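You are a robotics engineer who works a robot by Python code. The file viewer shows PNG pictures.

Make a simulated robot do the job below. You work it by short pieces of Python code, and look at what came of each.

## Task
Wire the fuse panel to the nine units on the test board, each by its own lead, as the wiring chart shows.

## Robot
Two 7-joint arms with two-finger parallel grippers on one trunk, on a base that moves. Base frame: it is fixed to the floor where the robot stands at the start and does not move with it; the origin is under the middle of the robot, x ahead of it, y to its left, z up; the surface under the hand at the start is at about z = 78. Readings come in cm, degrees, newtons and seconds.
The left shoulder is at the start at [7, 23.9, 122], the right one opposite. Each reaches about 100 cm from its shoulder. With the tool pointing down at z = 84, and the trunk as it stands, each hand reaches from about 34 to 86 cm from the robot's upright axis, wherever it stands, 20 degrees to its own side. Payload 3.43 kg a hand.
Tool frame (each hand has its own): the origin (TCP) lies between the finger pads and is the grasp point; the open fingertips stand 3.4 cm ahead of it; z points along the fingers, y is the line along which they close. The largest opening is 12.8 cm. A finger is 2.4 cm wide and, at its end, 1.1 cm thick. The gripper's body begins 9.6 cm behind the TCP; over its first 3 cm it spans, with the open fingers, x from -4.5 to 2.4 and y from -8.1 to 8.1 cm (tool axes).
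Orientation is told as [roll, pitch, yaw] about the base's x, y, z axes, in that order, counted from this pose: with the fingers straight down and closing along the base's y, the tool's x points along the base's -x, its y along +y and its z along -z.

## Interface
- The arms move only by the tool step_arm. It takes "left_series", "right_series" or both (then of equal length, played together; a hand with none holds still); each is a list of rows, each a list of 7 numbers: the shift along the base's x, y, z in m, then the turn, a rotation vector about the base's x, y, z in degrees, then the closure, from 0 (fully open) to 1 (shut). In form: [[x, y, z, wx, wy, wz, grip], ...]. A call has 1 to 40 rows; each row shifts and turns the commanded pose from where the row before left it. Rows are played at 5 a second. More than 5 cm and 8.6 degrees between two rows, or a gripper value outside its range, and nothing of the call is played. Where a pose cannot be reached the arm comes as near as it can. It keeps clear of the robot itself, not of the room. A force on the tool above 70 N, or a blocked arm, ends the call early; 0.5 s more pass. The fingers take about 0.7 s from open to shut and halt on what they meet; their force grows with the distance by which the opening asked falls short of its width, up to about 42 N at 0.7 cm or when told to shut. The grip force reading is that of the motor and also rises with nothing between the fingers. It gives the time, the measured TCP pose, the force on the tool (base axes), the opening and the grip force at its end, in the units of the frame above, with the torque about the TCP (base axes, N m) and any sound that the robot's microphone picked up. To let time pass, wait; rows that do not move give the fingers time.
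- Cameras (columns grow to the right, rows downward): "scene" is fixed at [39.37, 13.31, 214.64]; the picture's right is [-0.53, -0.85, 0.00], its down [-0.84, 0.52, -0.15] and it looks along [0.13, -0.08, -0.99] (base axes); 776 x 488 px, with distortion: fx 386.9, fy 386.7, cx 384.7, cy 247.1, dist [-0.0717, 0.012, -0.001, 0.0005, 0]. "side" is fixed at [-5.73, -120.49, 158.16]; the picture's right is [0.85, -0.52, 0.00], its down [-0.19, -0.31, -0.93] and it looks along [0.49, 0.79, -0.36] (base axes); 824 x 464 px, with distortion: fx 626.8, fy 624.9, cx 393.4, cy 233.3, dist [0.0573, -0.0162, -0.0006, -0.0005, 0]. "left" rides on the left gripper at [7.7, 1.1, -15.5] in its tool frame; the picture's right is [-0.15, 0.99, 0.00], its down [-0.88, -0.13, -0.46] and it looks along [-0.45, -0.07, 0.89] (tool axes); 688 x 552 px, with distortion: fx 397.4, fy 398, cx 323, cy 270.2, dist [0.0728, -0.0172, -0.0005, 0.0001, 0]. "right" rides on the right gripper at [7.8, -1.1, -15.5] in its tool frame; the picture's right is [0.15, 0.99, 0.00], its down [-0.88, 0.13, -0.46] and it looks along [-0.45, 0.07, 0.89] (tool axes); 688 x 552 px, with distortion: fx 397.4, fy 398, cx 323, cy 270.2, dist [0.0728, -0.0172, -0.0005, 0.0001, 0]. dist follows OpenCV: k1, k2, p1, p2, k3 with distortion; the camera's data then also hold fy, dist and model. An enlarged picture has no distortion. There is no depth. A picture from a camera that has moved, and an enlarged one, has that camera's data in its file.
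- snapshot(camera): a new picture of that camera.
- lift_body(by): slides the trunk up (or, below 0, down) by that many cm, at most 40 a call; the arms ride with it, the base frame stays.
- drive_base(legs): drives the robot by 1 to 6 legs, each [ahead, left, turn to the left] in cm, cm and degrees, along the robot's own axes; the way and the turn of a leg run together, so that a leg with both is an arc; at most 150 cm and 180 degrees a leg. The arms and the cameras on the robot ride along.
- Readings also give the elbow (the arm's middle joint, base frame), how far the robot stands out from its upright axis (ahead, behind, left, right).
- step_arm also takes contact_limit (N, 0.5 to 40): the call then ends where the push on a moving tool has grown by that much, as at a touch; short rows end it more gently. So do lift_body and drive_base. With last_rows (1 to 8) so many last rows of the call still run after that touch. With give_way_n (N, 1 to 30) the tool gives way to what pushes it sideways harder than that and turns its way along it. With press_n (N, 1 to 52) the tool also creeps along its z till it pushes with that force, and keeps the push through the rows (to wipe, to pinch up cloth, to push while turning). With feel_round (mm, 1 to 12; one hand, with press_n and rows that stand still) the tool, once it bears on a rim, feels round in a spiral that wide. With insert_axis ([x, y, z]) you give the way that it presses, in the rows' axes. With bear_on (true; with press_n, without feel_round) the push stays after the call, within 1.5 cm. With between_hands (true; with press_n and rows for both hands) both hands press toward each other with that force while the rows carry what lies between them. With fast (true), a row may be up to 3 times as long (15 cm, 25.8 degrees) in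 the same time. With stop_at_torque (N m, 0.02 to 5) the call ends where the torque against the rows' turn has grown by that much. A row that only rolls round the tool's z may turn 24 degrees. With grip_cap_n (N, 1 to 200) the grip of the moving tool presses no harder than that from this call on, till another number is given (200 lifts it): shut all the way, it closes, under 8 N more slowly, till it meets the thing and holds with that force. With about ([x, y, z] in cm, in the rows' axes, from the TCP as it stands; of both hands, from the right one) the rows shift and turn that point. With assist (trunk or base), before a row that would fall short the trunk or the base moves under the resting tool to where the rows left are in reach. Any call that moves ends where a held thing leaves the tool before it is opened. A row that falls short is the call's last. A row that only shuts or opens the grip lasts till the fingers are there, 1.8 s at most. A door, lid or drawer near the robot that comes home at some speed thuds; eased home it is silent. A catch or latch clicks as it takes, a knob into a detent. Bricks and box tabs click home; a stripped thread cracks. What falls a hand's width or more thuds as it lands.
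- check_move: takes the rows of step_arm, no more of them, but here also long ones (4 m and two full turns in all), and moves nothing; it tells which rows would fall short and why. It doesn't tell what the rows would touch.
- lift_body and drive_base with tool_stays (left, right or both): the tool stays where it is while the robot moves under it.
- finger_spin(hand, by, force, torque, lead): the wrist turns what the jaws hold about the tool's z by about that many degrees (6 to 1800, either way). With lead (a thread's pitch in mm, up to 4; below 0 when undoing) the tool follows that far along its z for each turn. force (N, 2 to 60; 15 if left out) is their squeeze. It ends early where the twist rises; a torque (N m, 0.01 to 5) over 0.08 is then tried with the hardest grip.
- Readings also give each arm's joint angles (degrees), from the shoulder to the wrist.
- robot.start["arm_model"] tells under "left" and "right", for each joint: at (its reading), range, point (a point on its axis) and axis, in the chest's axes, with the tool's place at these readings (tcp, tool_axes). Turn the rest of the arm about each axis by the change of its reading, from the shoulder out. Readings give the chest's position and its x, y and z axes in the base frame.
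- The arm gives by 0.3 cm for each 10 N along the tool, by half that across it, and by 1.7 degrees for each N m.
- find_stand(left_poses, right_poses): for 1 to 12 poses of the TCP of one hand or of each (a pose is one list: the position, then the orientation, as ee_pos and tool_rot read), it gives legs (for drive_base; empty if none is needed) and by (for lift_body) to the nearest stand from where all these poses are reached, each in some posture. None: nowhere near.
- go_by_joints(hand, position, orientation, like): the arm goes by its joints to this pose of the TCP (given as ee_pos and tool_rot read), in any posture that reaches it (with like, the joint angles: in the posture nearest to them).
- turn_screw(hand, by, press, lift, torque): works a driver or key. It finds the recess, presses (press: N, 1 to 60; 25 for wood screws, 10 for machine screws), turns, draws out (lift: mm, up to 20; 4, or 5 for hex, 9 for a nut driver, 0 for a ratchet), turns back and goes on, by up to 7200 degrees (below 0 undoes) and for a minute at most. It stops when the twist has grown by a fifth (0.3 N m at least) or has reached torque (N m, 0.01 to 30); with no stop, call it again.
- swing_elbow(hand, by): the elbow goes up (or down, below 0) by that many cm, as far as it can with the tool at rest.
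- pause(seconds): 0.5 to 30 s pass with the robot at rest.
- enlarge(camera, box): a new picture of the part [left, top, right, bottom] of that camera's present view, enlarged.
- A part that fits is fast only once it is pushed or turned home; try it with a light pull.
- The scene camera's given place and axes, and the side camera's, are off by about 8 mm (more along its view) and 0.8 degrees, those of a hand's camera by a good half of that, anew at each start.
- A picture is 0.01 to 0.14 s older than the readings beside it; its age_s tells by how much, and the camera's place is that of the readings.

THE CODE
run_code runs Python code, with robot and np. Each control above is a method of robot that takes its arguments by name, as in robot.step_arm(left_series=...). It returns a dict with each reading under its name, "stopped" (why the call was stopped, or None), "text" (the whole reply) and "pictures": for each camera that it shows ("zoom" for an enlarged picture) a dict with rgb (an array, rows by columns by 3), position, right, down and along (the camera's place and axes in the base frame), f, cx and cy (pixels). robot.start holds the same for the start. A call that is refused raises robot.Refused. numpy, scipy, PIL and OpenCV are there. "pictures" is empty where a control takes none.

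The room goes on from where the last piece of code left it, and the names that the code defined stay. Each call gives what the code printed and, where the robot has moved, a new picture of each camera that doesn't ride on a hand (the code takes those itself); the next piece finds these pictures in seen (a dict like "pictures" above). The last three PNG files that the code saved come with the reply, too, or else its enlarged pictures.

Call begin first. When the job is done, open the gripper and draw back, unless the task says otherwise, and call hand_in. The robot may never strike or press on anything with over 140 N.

Request:
begin()

```text
The code runs in /workdir/runs/start0.
clock: 0.0
left_ee_pos: [43.01, 42.1, 129.71]
left_tool_rot: [-0.2, 0.0, 0.1]
left_contact_force: [0.7, 0.0, -0.1]
left_ft_torque: [0.0, -0.01, -0.01]
left_finger_gap: 12.82
left_finger_force: 0.1
left_joint angles: [-4.9, 128.7, 25.7, 107.8, 132.2, -93.2, 29.9]
left_elbow: [12.23, 56.65, 149.51]
right_ee_pos: [36.19, -0.94, 136.95]
right_tool_rot: [0.0, 0.1, 0.0]
right_contact_force: [-0.1, -0.4, 0.3]
right_ft_torque: [-0.01, -0.01, -0.02]
right_finger_gap: 12.8
right_finger_force: 0.1
right_joint angles: [119.6, 11.7, -58.1, 102.9, -49.2, 115.0, -70.9]
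right_elbow: [43.0, -29.86, 144.73]
trunk travel left (down, up): [-70.0, 24.0]
robot x, y, heading: [0.32, 0.07, -0.1]
stands out: [51.8, 29.9, 65.5, 37.0]
chest position: [0.36, 0.16, 121.97]
chest axes: [[1.0, 0.0, -0.003], [0.0, 1.0, -0.0015], [0.003, 0.0015, 1.0]]
at 0 s; pictures: scene, side
```

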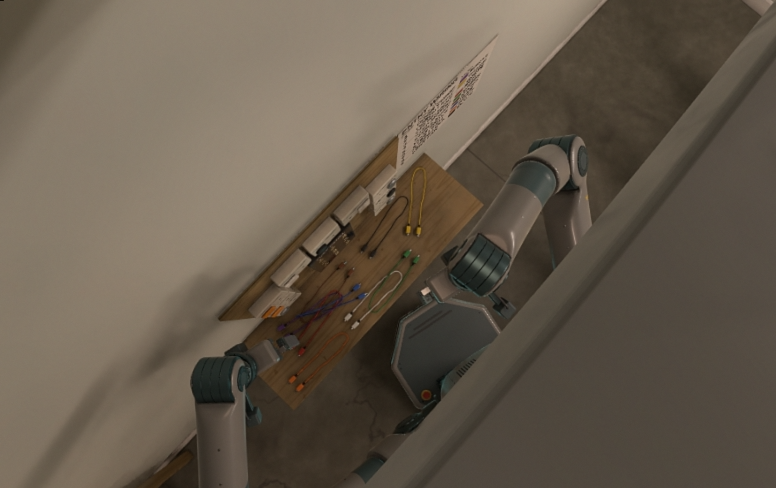

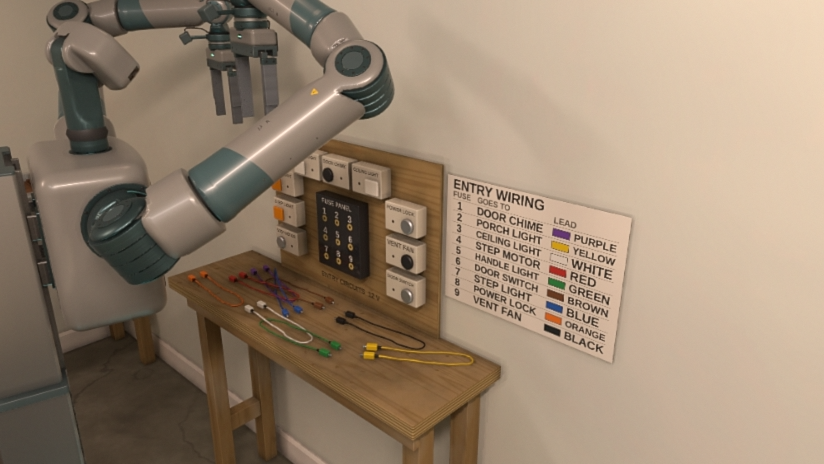

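```python
print(robot.start.keys())
print(robot.start['arm_model'])
from PIL import Image
def save(p,name):
    Image.fromarray(np.asarray(p['rgb']).astype(np.uint8)).save(name)
r=robot.enlarge(camera='side',box=[440,165,640,370]); save(r['pictures']['zoom'],'a.png'); print(r['text'])
r=robot.enlarge(camera='side',box=[260,130,450,320]); save(r['pictures']['zoom'],'b.png')
r=robot.enlarge(camera='scene',box=[230,150,480,410]); save(r['pictures']['zoom'],'c.png')
print({k:v for k,v in r['pictures']['zoom'].items() if k!='rgb'}, r['pictures']['zoom']['rgb'].shape)
```

```text
dict_keys(['stopped', 'text', 'clock', 'left_ee_pos', 'left_tool_rot', 'left_contact_force', 'left_ft_torque', 'left_finger_gap', 'left_finger_force', 'left_joint angles', 'left_elbow', 'right_ee_pos', 'right_tool_rot', 'right_contact_force', 'right_ft_torque', 'right_finger_gap', 'right_finger_force', 'right_joint angles', 'right_elbow', 'trunk travel left (down, up)', 'robot x, y, heading', 'stands out', 'chest position', 'chest axes', 'pictures', 'arm_model'])
{'left': {'at': [-4.92, 128.67, 25.73, 107.78, 132.24, -93.21, 29.89], 'range': [[-66.0, 170.0], [-23.0, 147.0], [-147.0, 147.0], [2.0, 144.0], [-164.0, 164.0], [-115.0, 115.0], [-172.0, 172.0]], 'point': [[6.64, 16.15, 0.08], [6.64, 23.76, 0.09], [7.3, 33.78, 8.11], [11.88, 56.28, 27.67], [22.28, 53.08, 30.52], [42.1, 41.71, 31.89], [42.13, 41.72, 26.39]], 'axis': [[0.0, -1.0, -0.0015], [0.9966, 0.0001, -0.0828], [-0.0517, -0.7799, -0.6238], [0.3745, 0.5639, -0.736], [-0.8658, 0.4969, -0.0598], [-0.4975, -0.8674, -0.0044], [-0.0055, -0.0019, 1.0]], 'slides': [False, False, False, False, False, False, False], 'tcp': [42.23, 41.76, 8.29], 'tool_axes': [[-1.0, -0.001, -0.0055], [-0.001, 1.0, 0.0019], [0.0055, 0.0019, -1.0]]}, 'right': {'at': [119.61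, 11.74, -58.11, 102.85, -49.24, 115.03, -70.92], 'range': [[-66.0, 170.0], [-23.0, 147.0], [-147.0, 147.0], [2.0, 144.0], [-164.0, 164.0], [-115.0, 115.0], [-172.0, 172.0]], 'point': [[6.64, -16.51, 0.03], [6.64, -24.13, 0.02], [17.56, -26.75, 6.27], [42.68, -30.17, 22.62], [42.08, -21.0, 29.13], [35.25, -1.43, 38.83], [35.27, -1.42, 33.33]], 'axis': [[0.0, -1.0, -0.0015], [0.4967, 0.0013, -0.8679], [0.8498, -0.2042, 0.486], [-0.515, -0.5183, 0.6827], [-0.2987, 0.8551, 0.4238], [-0.9448, -0.3275, -0.0051], [0.0046, 0.0024, -1.0]], 'slides': [False, False, False, False, False, False, False], 'tcp': [35.35, -1.37, 15.23], 'tool_axes': [[-1.0, -0.0006, -0.0046], [-0.0006, 1.0, 0.0024], [0.0046, 0.0024, -1.0]]}}
2.24 times; it has an f, cx and cy of its own
{'position': array([ 39.37,  13.31, 214.64]), 'right': array([-0.526 , -0.8505,  0.    ]), 'down': array([-0.8408,  0.52  , -0.1504]), 'along': array([ 0.1279, -0.0791, -0.9886]), 'f': 709.1, 'cx': 444.7, 'cy': 180.6, 'age_s': 0.122} (487, 776, 3)
at 0 s; pictures: a.png, b.png, c.png
```

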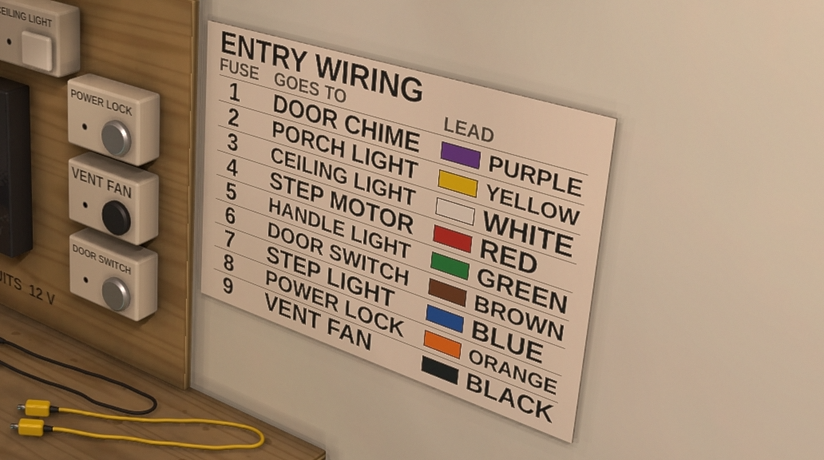

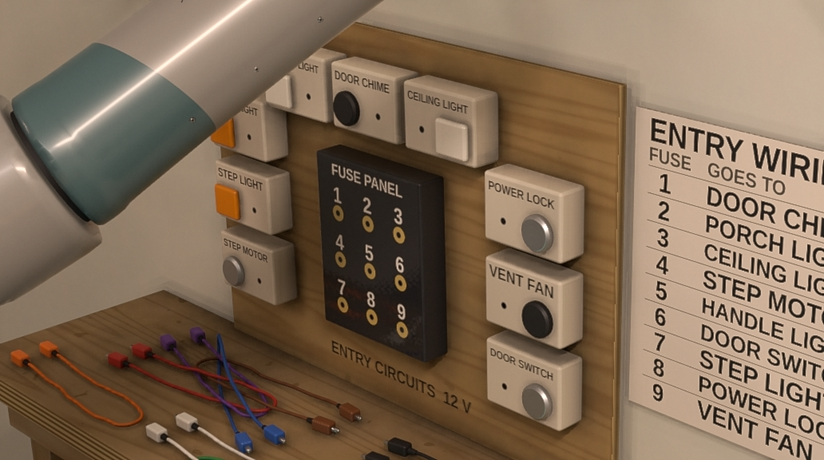

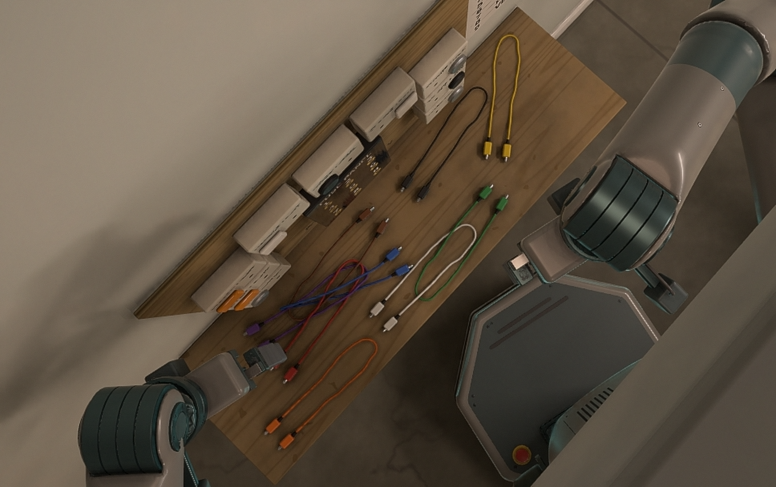

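```python
import cv2, time
from scipy.spatial.transform import Rotation as Rot
def meta(p): return {k:v for k,v in p.items() if k!='rgb'}
pl=robot.snapshot(camera='left')['pictures']['left']; pr=robot.snapshot(camera='right')['pictures']['right']
print(meta(pl)); print(meta(pr))
save(pl,'a.png'); save(pr,'b.png')
r=robot.enlarge(camera='scene',box=[260,240,420,400]); save(r['pictures']['zoom'],'c.png');print(meta(r['pictures']['zoom']))
print(meta(robot.start['pictures']['side']))
print(meta(robot.start['pictures']['scene']))
```

```text
{'position': array([ 35.19,  43.38, 145.35]), 'right': array([ 0.1451,  0.9894, -0.0018]), 'down': array([ 0.8806, -0.1283,  0.4562]), 'along': array([ 0.4511, -0.0678, -0.8899]), 'f': 397.4, 'cx': 323.0, 'cy': 270.2, 'fy': 398.0, 'dist': array([ 0.0728, -0.0172, -0.0005,  0.0001,  0.    ]), 'model': 'radial', 'age_s': 0.108}
{'position': array([ 28.48,  -2.14, 152.59]), 'right': array([-1.473e-01,  9.891e-01,  2.000e-04]), 'down': array([0.8812, 0.1311, 0.4544]), 'along': array([ 0.4494,  0.0671, -0.8909]), 'f': 397.4, 'cx': 323.0, 'cy': 270.2, 'fy': 398.0, 'dist': array([ 0.0728, -0.0172, -0.0005,  0.0001,  0.    ]), 'model': 'radial', 'age_s': 0.124}
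{'position': array([ 39.37,  13.31, 214.64]), 'right': array([-0.526 , -0.8505,  0.    ]), 'down': array([-0.8408,  0.52  , -0.1504]), 'along': array([ 0.1279, -0.0791, -0.9886]), 'f': 1155.2, 'cx': 524.5, 'cy': 21.1, 'age_s': 0.122}
{'position': array([  -5.73, -120.49,  158.16]), 'right': array([ 0.852 , -0.5236,  0.    ]), 'down': array([-0.1902, -0.3095, -0.9317]), 'along': array([ 0.4878,  0.7938, -0.3633]), 'f': 626.8, 'cx': 393.4, 'cy': 233.3, 'fy': 624.9, 'dist': array([ 0.0573, -0.0162, -0.0006, -0.0005,  0.    ]), 'model': 'radial', 'age_s': 0.129}
{'position': array([ 39.37,  13.31, 214.64]), 'right': array([-0.526 , -0.8505,  0.    ]), 'down': array([-0.8408,  0.52  , -0.1504]), 'along': array([ 0.1279, -0.0791, -0.9886]), 'f': 386.9, 'cx': 384.7, 'cy': 247.1, 'fy': 386.7, 'dist': array([-0.0717,  0.012 , -0.001 ,  0.0005,  0.    ]), 'model': 'radial', 'age_s': 0.122}
at 0 s; pictures: a.png, b.png, c.png
```

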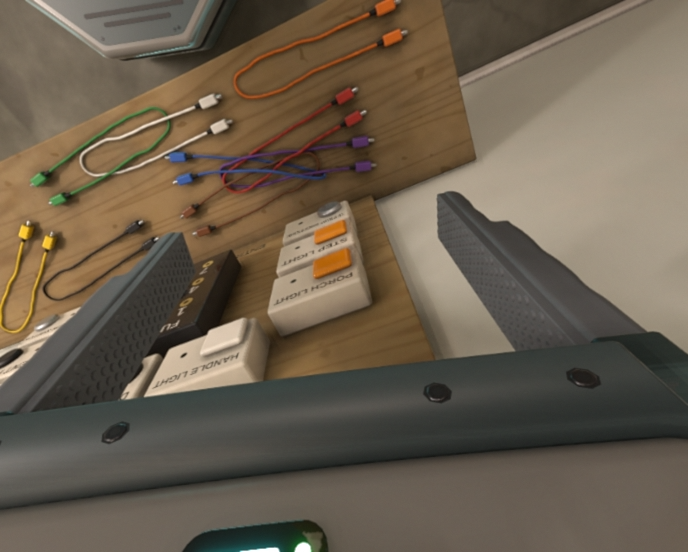

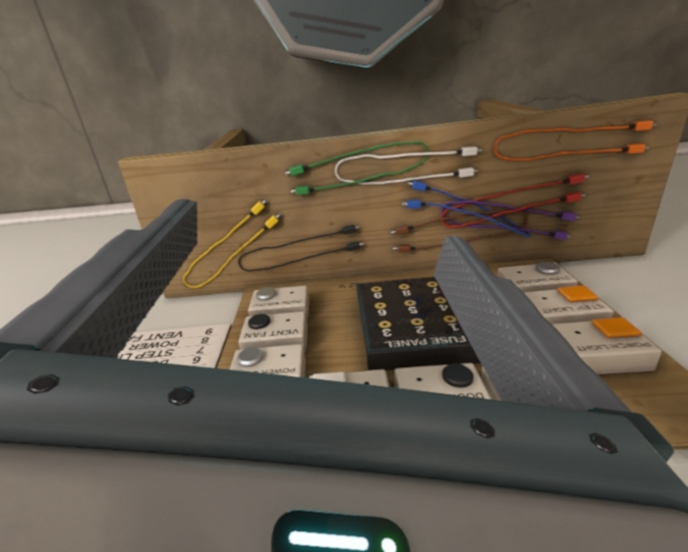

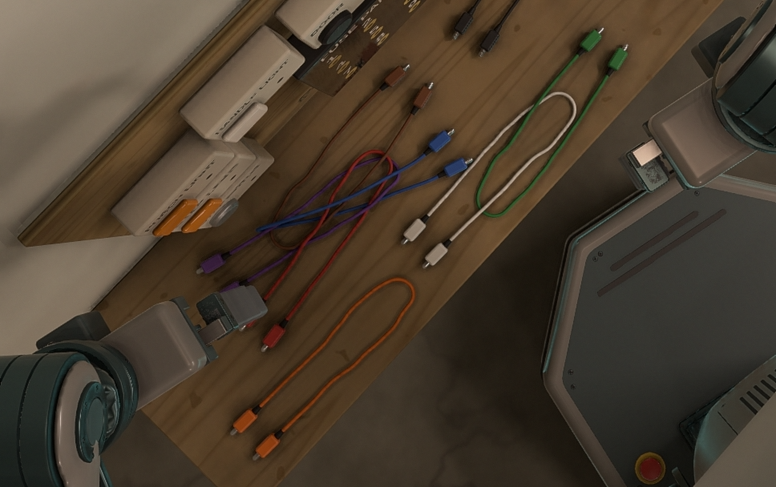

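```python
def ray(p,u,v):
    fx=p['f']; fy=p.get('fy',fx)
    x=(u-p['cx'])/fx; y=(v-p['cy'])/fy
    if 'dist' in p and p['dist'] is not None:
        K=np.array([[fx,0,p['cx']],[0,fy,p['cy']],[0,0,1.]])
        q=cv2.undistortPoints(np.array([[[u,v]]],float),K,np.asarray(p['dist'],float))[0,0]
        x,y=q
    d=np.asarray(p['along'])+x*np.asarray(p['right'])+y*np.asarray(p['down'])
    return np.asarray(p['position'],float), d/np.linalg.norm(d)
def proj(p,P):
    P=np.asarray(P,float)-np.asarray(p['position'])
    z=P@np.asarray(p['along']); x=P@np.asarray(p['right'])/z; y=P@np.asarray(p['down'])/z
    fx=p['f']; fy=p.get('fy',fx)
    if 'dist' in p and p['dist'] is not None:
        k1,k2,p1,p2,k3=p['dist']; r2=x*x+y*y; s=1+k1*r2+k2*r2*r2+k3*r2**3
        x,y=x*s+2*p1*x*y+p2*(r2+2*x*x), y*s+p1*(r2+2*y*y)+2*p2*x*y
    return np.array([p['cx']+fx*x,p['cy']+fy*y])
def onz(p,u,v,z):
    o,d=ray(p,u,v); return o+d*(z-o[2])/d[2]
def onplane(p,u,v,P0,n):
    o,d=ray(p,u,v); return o+d*((np.asarray(P0)-o)@n)/(d@n)
def tri(obs):
    A=np.zeros((3,3)); b=np.zeros(3); rs=[]
    for p,u,v in obs:
        o,d=ray(p,u,v); M=np.eye(3)-np.outer(d,d); A+=M; b+=M@o; rs.append((o,M))
    P=np.linalg.solve(A,b)
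    return P,[float(np.linalg.norm(M@(P-o))) for o,M in rs]
np.set_printoptions(precision=2,suppress=True,linewidth=150)
sd=robot.start['pictures']['side']; sc=robot.start['pictures']['scene']
print('orange1',tri([(pl,386,8),(pr,644,125),(sd,193,278)]))
print('orange2',tri([(pl,392,38),(pr,637,148),(sd,204,274)]))
print('yellow',tri([(pl,26,230),(pr,259,208),(sd,368,355)]))
print('green',tri([(pl,39,179),(pr,295,170),(sd,323,352)]))
for n,uv in dict(c1=(119,161),c2=(167,296),c3=(647,253),c4=(687,93)).items(): print(n,onz(pr,*uv,78))
print('pl', onz(pl,476,160,78),onz(pl,373,196,78))
print('sc', [onz(sc,*uv,78) for uv in [(483,205),(426,153),(293,409)]])
print('sock9',tri([(pr,377,289),(sd,351,267)]))
print('sock7',tri([(pr,435,285),(sd,327,257)]))
print('sock3',tri([(pr,387,323),(sd,350,227)]))
print('chime knob',tri([(pr,458,374),(sd,328,175)]))
print('vent knob',tri([(pr,259,321),(sd,407,262)]))
print('steplight knob',tri([(pr,577,294),(sd,279,214),(pl,331,232)]))
```

```text
orange1 (array([30.78, 52.57, 79.23]), [0.6399346475142982, 0.41601825432711176, 1.0423616039970138])
orange2 (array([34.3 , 53.22, 79.39]), [0.5971326508065413, 0.35038289334326633, 0.9057283527953367])
yellow (array([ 54.08, -11.03,  79.31]), [0.4790900101929259, 0.3535220530850886, 0.5048254392696706])
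green (array([45.87, -4.79, 79.5 ]), [0.3050260810300173, 0.10134758600829806, 0.31680899241317745])
c1 [ 49.61 -36.38  78.  ]
c2 [ 77.23 -28.85  78.  ]
c3 [52.87 66.59 78.  ]
c4 [24.99 57.91 78.  ]
pl [52.85 66.09 78.  ] [56.31 48.91 78.  ]
sc [array([ 51.39, -36.32,  78.  ]), array([ 79.13, -29.37,  78.  ]), array([25.91, 58.47, 78.  ])]
sock9 (array([62.69, 12.68, 90.27]), [0.4058628860214654, 0.4058628860214701])
sock7 (array([60.64, 22.89, 89.81]), [0.4621415760829446, 0.4621415760829653])
sock3 (array([ 62.63,  12.82, 101.31]), [0.581869637213309, 0.5818696372133291])
chime knob (array([ 60.44,  19.59, 113.81]), [0.4193084594437975, 0.41930845944378764])
vent knob (array([67.28, -7.16, 98.06]), [0.4162574014891587, 0.416257401489156])
steplight knob (array([54.58, 41.52, 97.76]), [0.22181045770044236, 0.6838463972146875, 0.5176753023860217])
at 0 s; pictures: none, as the robot has not moved
```

```python
def zoom(cam,box,name=None):
    p=robot.enlarge(camera=cam,box=[int(b) for b in box])['pictures']['zoom']
    if name: save(p,name)
    return p
z1=zoom('left',[200,110,340,220],'a.png')
z2=zoom('left',[300,70,415,190],'b.png')
z3=zoom('left',[60,80,240,210],'c.png')
```

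```text
at 0 s; pictures: a.png, b.png, c.png
```

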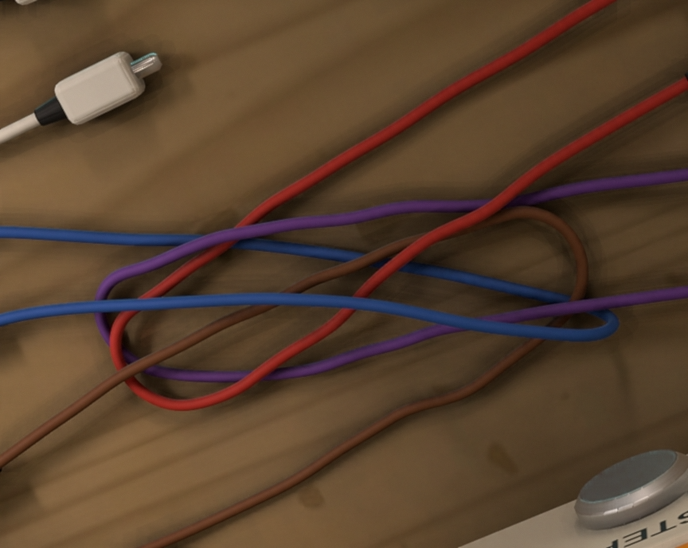

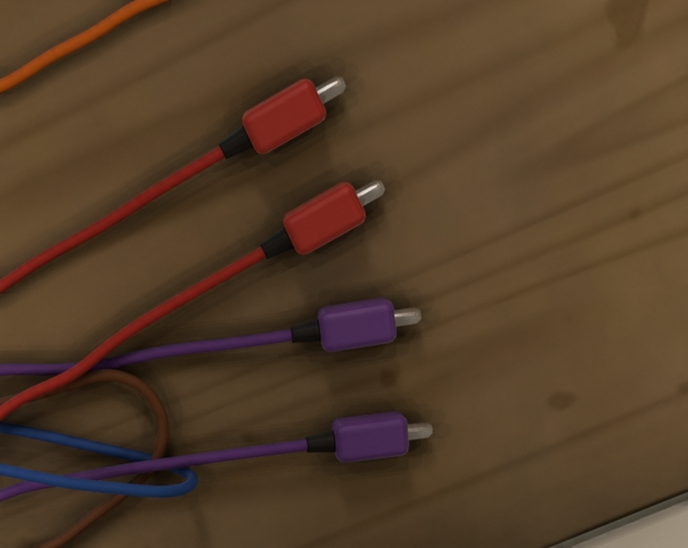

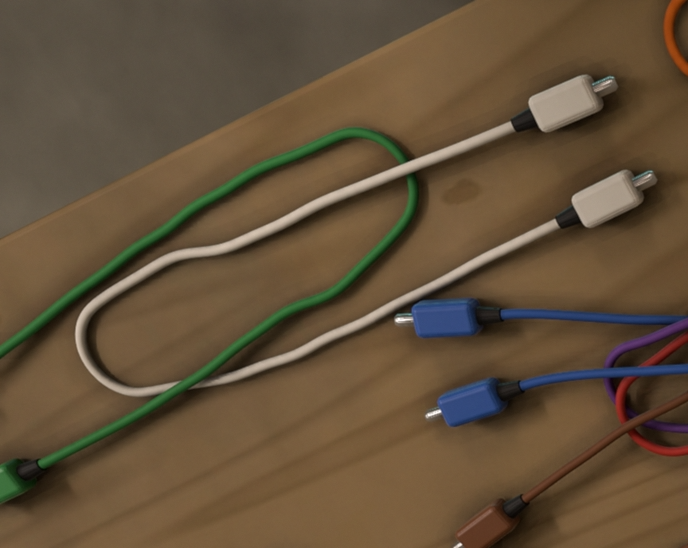

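```python
R0=np.array([[-1,0,0],[0,1,0],[0,0,-1.]])
def rpy2R(rpy): return Rot.from_euler('xyz',rpy,degrees=True).as_matrix()@R0
def R2rpy(R): return Rot.from_matrix(R@R0.T).as_euler('xyz',degrees=True)
ST={'last':robot.start}
def upd(r):
    if 'left_ee_pos' in r: ST['last']=r
    return r
def pose(h):
    r=ST['last']; return np.array(r[h+'_ee_pos'],float), rpy2R(r[h+'_tool_rot'])
r=upd(robot.drive_base(legs=[[0,0,15]]))
print(r['text'])
print({k:v for k,v in r.items() if k not in('text','pictures')})
```

```text
clock: 1.7
left_ee_pos: [30.52, 52.03, 129.75]
left_tool_rot: [-0.2, 0.1, 15.2]
left_contact_force: [0.2, -0.4, 0.2]
left_ft_torque: [0.0, 0.0, -0.01]
left_finger_gap: 12.82
left_finger_force: 0.1
left_joint angles: [-4.9, 128.6, 25.7, 107.7, 132.3, -93.2, 29.8]
left_elbow: [-2.97, 57.92, 149.59]
right_ee_pos: [35.05, 8.7, 136.96]
right_tool_rot: [-0.2, 0.1, 15.3]
right_contact_force: [0.3, 0.4, 1.1]
right_ft_torque: [-0.03, 0.0, 0.03]
right_finger_gap: 12.8
right_finger_force: 0.0
right_joint angles: [119.6, 11.6, -58.2, 102.8, -49.2, 115.0, -70.9]
right_elbow: [49.48, -17.35, 144.58]
trunk travel left (down, up): [-70.0, 24.0]
robot x, y, heading: [-0.01, -0.26, 15.1]
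stands out: [51.8, 29.9, 65.6, 36.8]
chest position: [0.25, 0.31, 121.95]
chest axes: [[0.9653, 0.261, -0.0027], [-0.261, 0.9653, -0.002], [0.0021, 0.0026, 1.0]]
{'stopped': None, 'clock': 1.7, 'left_ee_pos': [30.52, 52.03, 129.75], 'left_tool_rot': [-0.2, 0.1, 15.2], 'left_contact_force': [0.2, -0.4, 0.2], 'left_ft_torque': [0.0, 0.0, -0.01], 'left_finger_gap': 12.82, 'left_finger_force': 0.1, 'left_joint angles': [-4.9, 128.6, 25.7, 107.7, 132.3, -93.2, 29.8], 'left_elbow': [-2.97, 57.92, 149.59], 'right_ee_pos': [35.05, 8.7, 136.96], 'right_tool_rot': [-0.2, 0.1, 15.3], 'right_contact_force': [0.3, 0.4, 1.1], 'right_ft_torque': [-0.03, 0.0, 0.03], 'right_finger_gap': 12.8, 'right_finger_force': 0.0, 'right_joint angles': [119.6, 11.6, -58.2, 102.8, -49.2, 115.0, -70.9], 'right_elbow': [49.48, -17.35, 144.58], 'trunk travel left (down, up)': [-70.0, 24.0], 'robot x, y, heading': [-0.01, -0.26, 15.1], 'stands out': [51.8, 29.9, 65.6, 36.8], 'chest position': [0.25, 0.31, 121.95], 'chest axes': [[0.9653, 0.261, -0.0027], [-0.261, 0.9653, -0.002], [0.0021, 0.0026, 1.0]]}
at 2 s; pictures: scene, side
```

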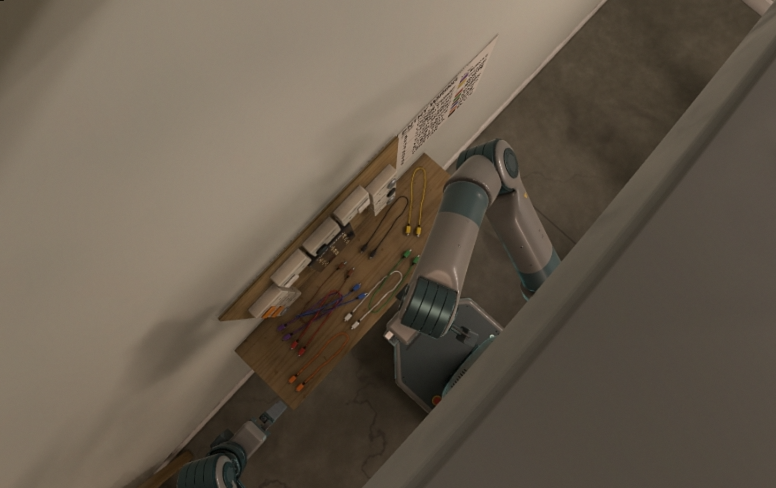

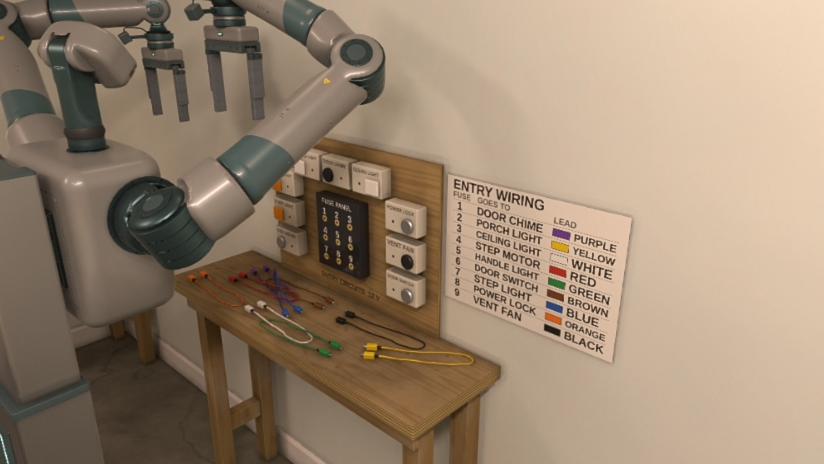

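```python
z=zoom('side',[110,0,290,130],'a.png')
AM=robot.start['arm_model']
def fk_chest(h,q):
    m=AM[h]; R=np.eye(3); t=np.zeros(3); pts=[]; axs=[]
    for i in range(7):
        p=np.array(m['point'][i]); a=np.array(m['axis'][i]); a=a/np.linalg.norm(a)
        pts.append(R@p+t); axs.append(R@a)
        Ri=Rot.from_rotvec(a*np.radians(q[i]-m['at'][i])).as_matrix()
        t=t+R@(p-Ri@p); R=R@Ri
    return R@np.array(m['tcp'])+t, R@np.array(m['tool_axes']).T, np.array(pts), np.array(axs)
def chest():
    r=ST['last']; return np.array(r['chest position']), np.array(r['chest axes']).T
def fk(h,q):
    c,C=chest(); p,R,pts,axs=fk_chest(h,q)
    return c+C@p, C@R, c+pts@C.T, axs@C.T
for h in ('left','right'):
    p,R,pts,_=fk(h,ST['last'][h+'_joint angles']); print(p,R2rpy(R),pts[3],pose(h)[0])
TH=np.radians(15.0)
es=np.array([np.cos(TH),np.sin(TH),0]); et=np.array([-np.sin(TH),np.cos(TH),0]); ez=np.array([0,0,1.])
BM=np.stack([es,et,ez],1)
def B(s,t,z): return BM@np.array([s,t,z],float)
def toB(P): return np.asarray(P,float)@BM
def TR(psi,tilt,top=False):
    a=np.radians(psi); th=np.radians(tilt)
    d=np.cos(a)*es+np.sin(a)*et
    zt=np.sin(th)*d-np.cos(th)*ez; xt=-np.cos(th)*d-np.sin(th)*ez
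    if top: xt=-xt
    return np.stack([xt,np.cross(zt,xt),zt],1)
def ik(h,P,R,q0,it=80):
    q=np.array(q0,float); rg=np.array(AM[h]['range'])
    for k in range(it):
        p,Rr,pts,axs=fk(h,q)
        e=np.r_[P-p,Rot.from_matrix(R@Rr.T).as_rotvec()*30]
        if np.linalg.norm(e)<0.02: return q,True
        J=np.r_[np.cross(axs,p-pts).T,axs.T*30]
        n=np.linalg.norm(e)
        if n>15: e*=15/n
        dq=J.T@np.linalg.solve(J@J.T+4*np.eye(6),e)
        q=np.clip(q+np.degrees(dq),rg[:,0]+2,rg[:,1]-2)
    return q,False
def margin(h,q):
    rg=np.array(AM[h]['range']); return np.minimum(q-rg[:,0],rg[:,1]-q)
def iks(h,P,R,n=40,seed=0):
    rs=np.random.RandomState(seed); rg=np.array(AM[h]['range']); out=[]
    for i in range(n):
        q,ok=ik(h,P,R,rs.uniform(rg[:,0]*.8,rg[:,1]*.8),60)
        if ok: out.append(q)
    out.sort(key=lambda q:-margin(h,q).min()); return out
t0=time.time()
for h,sg in (('left',1),('right',-1)):
  for nm,P,R in [('ins',B(60,0,95),TR(0,45)),('pick0',B(45,10*sg,82),TR(0,45)),('pickside',B(45,0,82),TR(-90*sg,45))]:
    o=iks(h,P,R,16)
    print(h,nm,len(o))
    for q in o[:4]: print('  ',q.round(0),margin(h,q).min().round(0),toB(fk(h,q)[2][3]))
print(time.time()-t0)
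```

```text
[ 30.14  51.69 130.05] [-0.16 -0.18 15.18] [ -2.93  57.84 149.44] [ 30.52  52.03 129.75]
[ 34.71   8.34 137.03] [-0.08 -0.01 15.21] [ 49.36 -17.51 144.51] [ 35.05   8.7  136.96]
left ins 10
   [ 79.  17. -96. 120.  33. -98. 101.] 17.0 [ 48.05  33.4  113.92]
   [  32.   -3.  -42.  120.  -12. -111.   36.] 4.0 [31.43 19.76 86.96]
   [  33.   -1.  -44.  120.   -9. -112.   39.] 3.0 [32.39 20.97 87.52]
   [  19.  -21.  -25.  120.  -29. -101.   10.] 2.0 [22.91  7.36 85.75]
left pick0 9
   [  12.   22.  -56.  138.  -16. -102.   54.] 6.0 [17.47 37.72 82.65]
   [  69.   24. -120.  138.   10. -105.  120.] 6.0 [ 43.91  39.06 106.16]
   [-17. -21. -15. 138. -24. -78.  -6.] 2.0 [-1.59  7.96 83.04]
   [-17. -21. -15. 138. -24. -78.  -6.] 2.0 [-1.62  7.82 83.11]
left pickside 8
   [ 21.  23. -37. 119.  63. -81. -35.] 25.0 [23.58 39.25 85.43]
   [ 35.  35. -59. 119.  68. -62. -26.] 25.0 [29.55 46.23 93.  ]
   [ 15.  14. -26. 119.  58. -93. -42.] 22.0 [20.38 32.97 82.18]
   [  10.    1.  -13.  119. -130.  107.  128.] 8.0 [17.57 24.1  80.36]
right ins 10
   [ 79.  17. -96. 120.  33. -98. 102.] 17.0 [ 48.13 -33.41 113.94]
   [  32.   -3.  -41.  120.  -12. -111.   36.] 4.0 [ 31.43 -19.7   86.89]
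   [  33.   -1.  -44.  120.   -9. -112.   40.] 3.0 [ 32.54 -21.1   87.55]
   [  19.  -21.  -25.  120.  -29. -102.   10.] 2.0 [22.88 -7.22 85.71]
right pick0 9
   [  69.   24. -120.  138.   10. -105.  120.] 6.0 [ 44.01 -39.01 106.24]
   [  12.   23.  -56.  138.  -16. -102.   54.] 6.0 [ 17.59 -37.86  82.77]
   [-17. -21. -15. 138. -23. -78.  -6.] 2.0 [-1.6  -7.92 83.05]
   [-17. -21. -15. 138. -23. -78.  -6.] 2.0 [-1.63 -7.79 83.11]
right pickside 8
   [ 21.  24. -37. 119.  63. -81. -35.] 25.0 [ 23.64 -39.35  85.52]
   [ 36.  35. -60. 119.  68. -61. -26.] 25.0 [ 29.71 -46.36  93.27]
   [ 14.  14. -25. 119.  58. -93. -42.] 22.0 [ 20.37 -32.94  82.18]
   [  10.    2.  -14.  119. -130.  106.  129.] 9.0 [ 17.72 -24.71  80.39]
4.03697395324707
at 2 s; pictures: a.png
```

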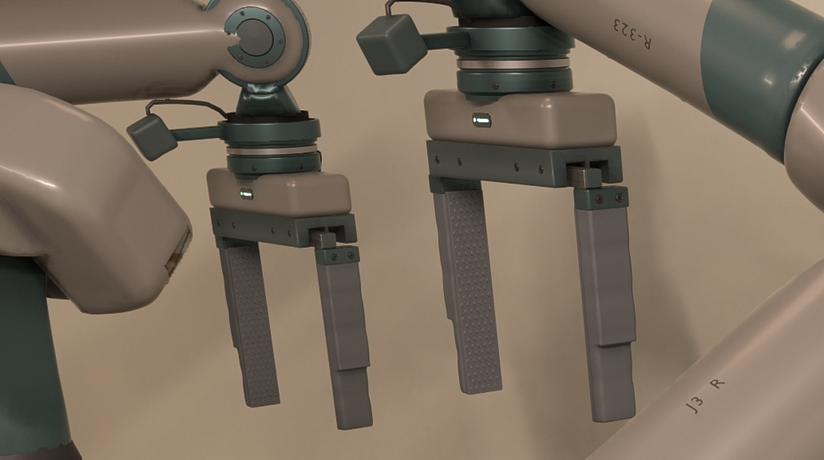

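```python
GR={'left':0.0,'right':0.0}
def rows_to(p0,Ra,P,R,g,step=3.0,rstep=7.0,nmin=1):
    dp=np.asarray(P,float)-p0; rv=np.degrees(Rot.from_matrix(R@Ra.T).as_rotvec())
    n=max(nmin,int(np.ceil(np.linalg.norm(dp)/step)),int(np.ceil(np.linalg.norm(rv)/rstep)))
    return [[*map(float,dp/100/n),*map(float,rv/n),float(g)] for i in range(n)]
def play(h,rows,**kw):
    r=None
    for i in range(0,len(rows),40):
        r=upd(robot.step_arm(**{h+'_series':rows[i:i+40]},**kw))
        if r['stopped']: print('STOPPED',h,r['stopped']); break
    return r
def path(h,wps,step=3.0,rstep=7.0,g=None,check=True,**kw):
    if g is not None: GR[h]=g
    p,Ra=pose(h); rows=[]
    for P,R in wps:
        if P is None: P=p
        if R is None: R=Ra
        rows+=rows_to(p,Ra,P,R,GR[h],step,rstep); p,Ra=np.asarray(P,float),R
    r=play(h,rows,**kw)
    pm,Rm=pose(h); e=np.linalg.norm(pm-p); ea=np.degrees(Rot.from_matrix(Rm@Ra.T).magnitude())
    if check and (e>0.6 or ea>2): print('OFF',h,round(e,2),round(ea,1),r['text'][-400:])
    return r
def move(h,P=None,R=None,**kw): return path(h,[(P,R)],**kw)
def st(h):
    r=ST['last']; p,R=pose(h)
    print(h,'B',toB(p),'rpy',r[h+'_tool_rot'],'F',toB(r[h+'_contact_force']),'gap',r[h+'_finger_gap'],r[h+'_finger_force'],'q',r[h+'_joint angles'],'elb',toB(r[h+'_elbow']))
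def snap(cam,name=None):
    p=robot.snapshot(camera=cam)['pictures'][cam]
    if name: save(p,name)
    return p
r=move('left',None,TR(-140,0)); print(r['text']); st('left')
p=snap('left','a.png')
```

```text
clock: 7.2
left_ee_pos: [30.42, 51.69, 129.85]
left_tool_rot: [0.0, -0.3, -125.1]
left_contact_force: [0.3, 0.2, 0.2]
left_ft_torque: [0.0, -0.01, 0.01]
left_finger_gap: 12.82
left_finger_force: 0.1
left_joint angles: [-18.5, 118.8, 49.5, 107.8, 125.9, -105.4, -100.3]
left_elbow: [0.08, 62.49, 142.85]
right_ee_pos: [35.11, 8.48, 136.97]
right_tool_rot: [-0.2, 0.1, 15.2]
right_contact_force: [0.7, 0.5, -0.5]
right_ft_torque: [-0.02, 0.0, -0.01]
right_finger_gap: 12.8
right_finger_force: 0.1
right_joint angles: [119.6, 11.7, -58.1, 102.9, -49.2, 115.0, -70.9]
right_elbow: [49.59, -17.69, 144.18]
left joints allow a turn about the tool's z of: [70.0, -300.0]
trunk travel left (down, up): [-70.0, 24.0]
robot x, y, heading: [-0.01, -0.26, 15.1]
stands out: [51.9, 29.9, 69.0, 36.9]
chest position: [0.3, 0.27, 121.97]
chest axes: [[0.9654, 0.2606, -0.003], [-0.2607, 0.9654, -0.0016], [0.0025, 0.0023, 1.0]]
left B [ 42.76  42.06 129.85] rpy [0.0, -0.3, -125.1] F [0.34 0.12 0.2 ] gap 12.82 0.1 q [-18.5, 118.8, 49.5, 107.8, 125.9, -105.4, -100.3] elb [ 16.25  60.34 142.85]
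at 7 s; pictures: scene, side, a.png
```

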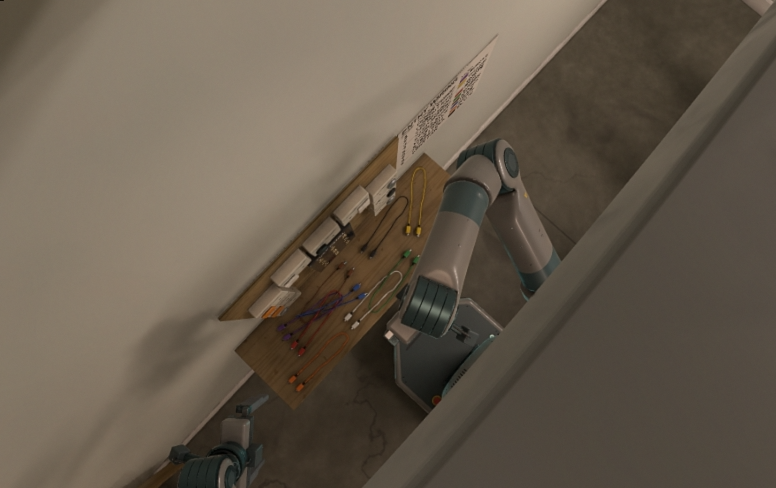

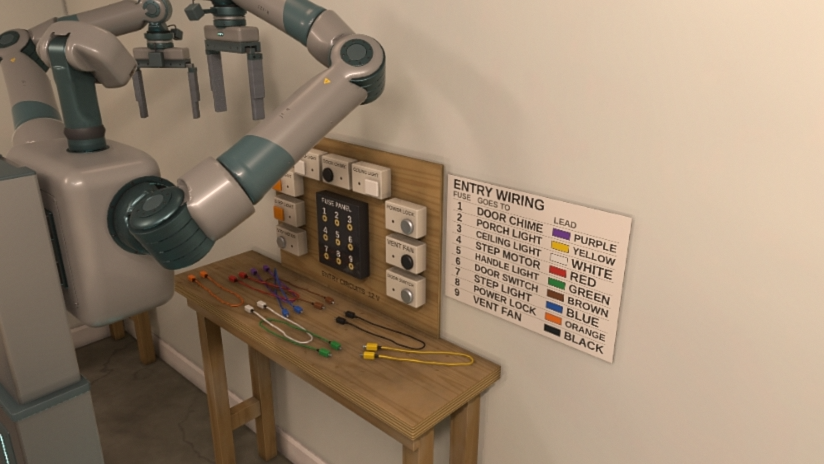

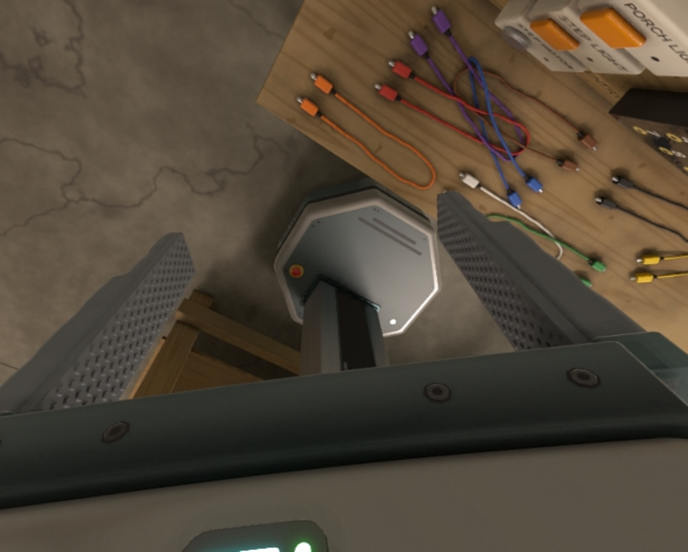

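```python
pb0=p
print(toB(onz(p,200,296,0)),toB(onz(p,213,300,0)))
r=move('left',B(40,48,130),TR(-150,25)); st('left')
pb1=snap('left','a.png')
```

```text
[-52.68  44.49   0.  ] [-51.66  39.01   0.  ]
left B [ 40.1   48.11 130.09] rpy [0.0, -25.1, -135.1] F [ 0.05  0.19 -0.3 ] gap 12.82 0.0 q [-14.8, 122.2, 29.1, 91.4, 141.5, -115.6, -127.6] elb [ 15.76  59.46 144.52]
at 9 s; pictures: scene, side, a.png
```

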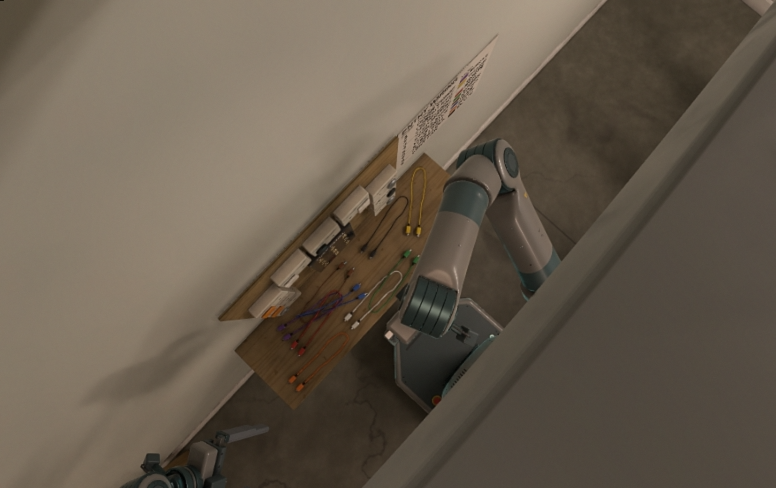

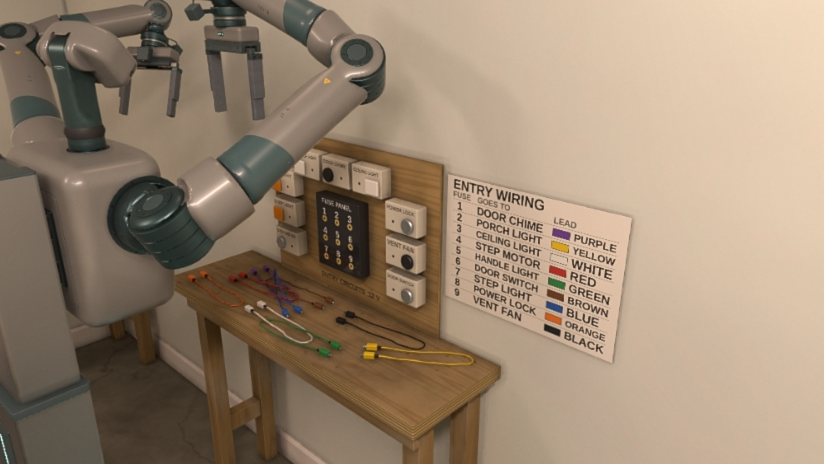

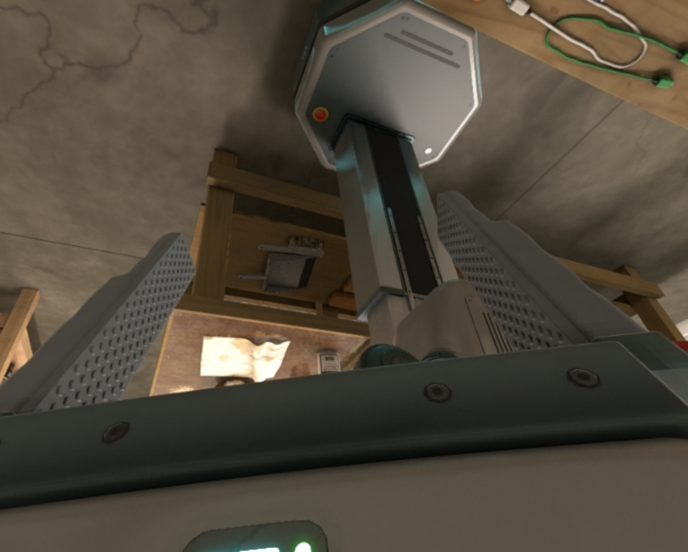

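```python
print('foot',toB(onz(pb1,215,150,0)),toB(onz(pb1,237,154,0)),toB(onz(pb1,630,267,0)))
for z in (75,85,95): print(z,toB(onz(pb1,172,309,z)),toB(onz(pb1,365,337,z)))
z=zoom('left',[130,130,400,380],'a.png')
import copy
keep=ST['last']
for back,up in ((12,0),(12,-10),(12,12)):
  ST['last']=dict(keep); ST['last']['chest position']=list(np.array(keep['chest position'])-back*es+up*ez)
  print('back',back,up)
  for h,sg in (('left',1),):
    for nm,P,R in [('ins',B(60,0,95),TR(0,45)),('insTop',B(60,13,117),TR(0,45)),('insL',B(60,22,92),TR(0,45)),('pick0',B(45,10*sg,82),TR(0,45)),('pickside',B(45,0,82),TR(-90*sg,45)),('pickother',B(45,20,82),TR(90*sg,45)),('vert',B(45,10,82),TR(0,0))]:
      o=iks(h,P,R,14)
      print(h,nm,len(o))
      for q in o[:2]: print('  ',q.round(0),margin(h,q).min().round(0),toB(fk(h,q)[2][3]))
ST['last']=keep
```

```text
foot [-51.72  48.85   0.  ] [-50.53  40.25   0.  ] [ -52.21 -197.21    0.  ]
75 [-54.65  53.14  75.  ] [-54.43 -10.33  75.  ]
85 [-38.41  53.26  85.  ] [-38.22  -0.59  85.  ]
95 [-22.17  53.37  95.  ] [-22.01   9.15  95.  ]
back 12 0
left ins 8
   [  89.   15. -105.   99.   40.  -76.   97.] 38.0 [ 37.2   32.11 120.34]
   [ 43.  -0. -40.  99.  -1. -98.  40.] 17.0 [26.09 21.76 92.35]
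left insTop 2
   [  77.   25.  -52.  108. -138.  106. -123.] 9.0 [ 34.41  39.68 114.89]
   [  77.   25.  -52.  108. -139.  106. -123.] 9.0 [ 34.43  39.6  114.81]
left insL 8
   [  94.   40. -117.  109.   34.  -59.   94.] 30.0 [ 29.58  49.54 122.68]
   [ 39.  29. -37. 109.  19. -87.  41.] 28.0 [21.4  43.08 93.9 ]
left pick0 8
   [ 28.  24. -56. 123.  -2. -94.  59.] 21.0 [15.24 38.95 87.11]
   [  82.   24. -123.  123.   19.  -84.  120.] 21.0 [ 34.48  39.29 114.41]
left pickside 7
   [ 42.  28. -55.  98.  78. -65. -41.] 46.0 [22.72 41.77 94.32]
   [ 35.  22. -42.  98.  72. -76. -44.] 39.0 [20.29 38.17 90.22]
left pickother 2
   [  77.   16. -108.   90. -112.  113.  -12.] 2.0 [ 35.7   33.17 111.54]
   [  77.   16. -108.   90. -112.  113.  -12.] 2.0 [ 35.7   33.17 111.54]
left vert 5
   [  99.   18. -131.  100.  -87.   51. -102.] 16.0 [ 36.3   35.05 126.58]
   [ 100.   17. -133.  100.  -86.   49. -102.] 14.0 [ 36.37  34.44 127.31]
back 12 -10
left ins 9
   [ 76.  14. -72. 102.  34. -97.  73.] 18.0 [ 36.21  31.75 102.46]
   [  67.   11.  -60.  102. -155.  103. -117.] 9.0 [34.94 29.23 96.92]
left insTop 5
   [  92.   25.  -57.  101. -126.  105. -121.] 10.0 [ 34.77  40.03 115.24]
   [  89.   23.  -52.  101. -131.  109. -124.] 6.0 [ 35.46  38.53 112.96]
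left insL 10
   [ 75.  44. -75. 113.  41. -80.  68.] 31.0 [ 27.23  51.42 104.38]
   [  61.   39.  -54.  113. -145.   89. -124.] 19.0 [26.58 48.7  96.43]
left pick0 7
   [  77.   31. -100.  131.   26.  -95.  102.] 13.0 [ 32.22  43.36 102.53]
   [  20.    3.  -30.  131.  -10. -108.   26.] 7.0 [12.52 24.83 72.72]
left pickside 7
   [ 46.  26. -47. 105.  79. -77. -32.] 38.0 [25.02 41.01 86.32]
   [ 44.  25. -44. 105.  77. -80. -33.] 35.0 [24.53 39.9  85.06]
left pickother 2
   [  91.   17. -112.   98.  -99.  113.   -9.] 2.0 [ 36.89  33.69 111.13]
   [  91.   17. -112.   98.  -99.  113.   -9.] 2.0 [ 36.89  33.69 111.13]
left vert 5
   [  88.   29.  -97.  105.  -94.   83. -103.] 32.0 [ 34.14  41.7  110.11]
   [ 110.   20. -129.  105.  -78.   56. -105.] 18.0 [ 34.41  36.35 123.95]
back 12 12
left ins 6
   [  86.    9. -121.   92.   34.  -65.  110.] 26.0 [ 37.58  28.13 129.55]
   [ 35.   2. -44.  92.  -5. -83.  45.] 25.0 [ 21.76  23.45 100.33]
left insTop 9
   [ 73.  31. -67. 111.  37. -93.  67.] 22.0 [ 32.04  43.28 123.72]
   [  63.   26.  -53.  111. -150.  100. -123.] 14.0 [ 31.32  40.25 117.66]
left insL 6
   [ 33.  30. -43. 100.  13. -71.  45.] 44.0 [ 17.67  43.26 102.93]
   [ 20.  -6.   3. 100.  -4. -75.  -4.] 17.0 [12.5  19.89 94.92]
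left pick0 8
   [ 17.  22. -54. 109. -11. -75.  59.] 35.0 [ 8.76 37.4  95.51]
   [  5.  10. -34. 109. -15. -71.  37.] 33.0 [ 1.43 29.32 91.81]
left pickside 6
   [ 44.  28. -71.  84.  86. -48. -54.] 51.0 [ 22.91  41.18 106.14]
   [ 35.  24. -56.  84.  77. -59. -56.] 47.0 [ 19.75  38.92 102.14]
left pickother 4
   [  20.  -21.   -2.   76.  -65. -100.   90.] 2.0 [11.62  8.54 97.47]
   [  20.  -21.   -2.   76.  -65. -100.   90.] 2.0 [11.62  8.54 97.47]
left vert 8
   [  39.   19.  -56.   90. -138.   98. -128.] 17.0 [ 22.74  35.32 103.13]
   [ 39.  18. -55.  90.  41. -99.  52.] 16.0 [ 22.4   34.98 102.71]
at 9 s; pictures: a.png
```

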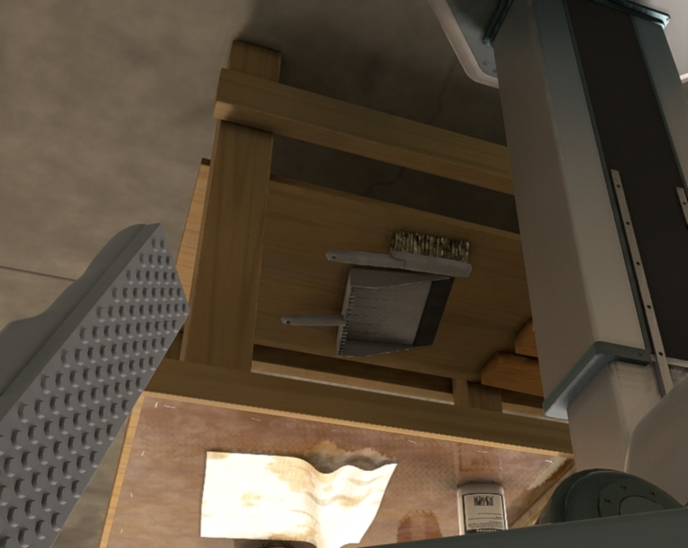

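```python
r=upd(robot.drive_base(legs=[[-9,0,0]])); print(r['stopped'],r['robot x, y, heading'],r['stands out'])
def jpath(h,q1,n=10):
    q0=np.array(ST['last'][h+'_joint angles'])
    for a in np.linspace(0,1,n+1):
        p,R,pts,_=fk(h,q0+(q1-q0)*a); print(round(a,1),'tip',toB(p+3.4*R[:,2]),'wr',toB(pts[5]),'elb',toB(pts[3]))
for h,sg in (('left',1),('right',-1)):
    q,ok=ik(h,B(42,30*sg,118),TR(0,45),[60,50,-60,115,40,-80,60]); print(h,q,ok)
    jpath(h,q)
```

```text
None [-8.67, -2.26, 15.2] [55.4, 29.9, 67.8, 36.9]
left [  78.76   60.25  -45.53  142.     69.31 -105.26   71.18] False
0.0 tip [ 29.43  47.18 127.23] wr [ 39.24  52.81 151.75] elb [  6.87  59.45 144.57]
0.1 tip [ 27.07  51.22 124.08] wr [ 35.18  56.07 149.38] elb [  2.86  62.   141.41]
0.2 tip [ 25.62  53.89 120.29] wr [ 32.16  57.96 146.17] elb [  0.08  64.05 137.37]
0.3 tip [ 25.4   55.13 116.27] wr [ 30.29  58.36 142.63] elb [ -1.27  65.55 132.84]
0.4 tip [ 26.51  54.97 112.54] wr [ 29.5   57.25 139.28] elb [ -1.11  66.48 128.25]
0.5 tip [ 28.89  53.49 109.59] wr [ 29.49  54.74 136.55] elb [  0.49  66.83 124.03]
0.6 tip [ 32.24  50.8  107.84] wr [ 29.86  51.02 134.74] elb [  3.39  66.59 120.58]
0.7 tip [ 36.13  47.04 107.59] wr [ 30.12  46.37 133.91] elb [  7.29  65.77 118.23]
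0.8 tip [ 40.02  42.35 108.94] wr [ 29.86  41.15 133.93] elb [ 11.84  64.39 117.22]
0.9 tip [ 43.32  36.89 111.8 ] wr [ 28.76  35.75 134.51] elb [ 16.65  62.47 117.7 ]
1.0 tip [ 45.49  30.86 115.83] wr [ 26.72  30.54 135.25] elb [ 21.27  60.05 119.67]
right [  78.68   60.7   -45.41  142.     69.43 -105.09   71.15] False
0.0 tip [ 26.78  -1.07 133.61] wr [ 26.75  -1.06 160.62] elb [ 34.26 -29.82 144.48]
0.1 tip [ 19.62   3.25 134.58] wr [ 28.68  -4.97 158.65] elb [ 35.14 -33.46 141.61]
0.2 tip [ 14.23   6.08 140.42] wr [ 30.2   -8.74 156.37] elb [ 35.51 -37.04 138.62]
0.3 tip [ 13.22   7.11 148.94] wr [ 31.28 -12.35 153.85] elb [ 35.35 -40.52 135.58]
0.4 tip [ 17.59   6.41 156.94] wr [ 31.9  -15.75 151.16] elb [ 34.67 -43.87 132.58]
0.5 tip [ 26.48   4.15 161.26] wr [ 32.06 -18.92 148.38] elb [ 33.48 -47.08 129.71]
0.6 tip [ 37.41   0.41 159.83] wr [ 31.77 -21.83 145.58] elb [ 31.8  -50.12 127.04]
0.7 tip [ 47.09  -4.91 152.31] wr [ 31.07 -24.46 142.81] elb [ 29.68 -52.96 124.64]
0.8 tip [ 52.52 -11.96 140.31] wr [ 29.97 -26.8  140.14] elb [ 27.16 -55.58 122.59]
0.9 tip [ 51.96 -20.75 126.94] wr [ 28.52 -28.84 137.61] elb [ 24.3  -57.96 120.93]
1.0 tip [ 45.52 -30.9  115.85] wr [ 26.76 -30.58 135.26] elb [ 21.18 -60.09 119.72]
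at 11 s; pictures: scene, side
```

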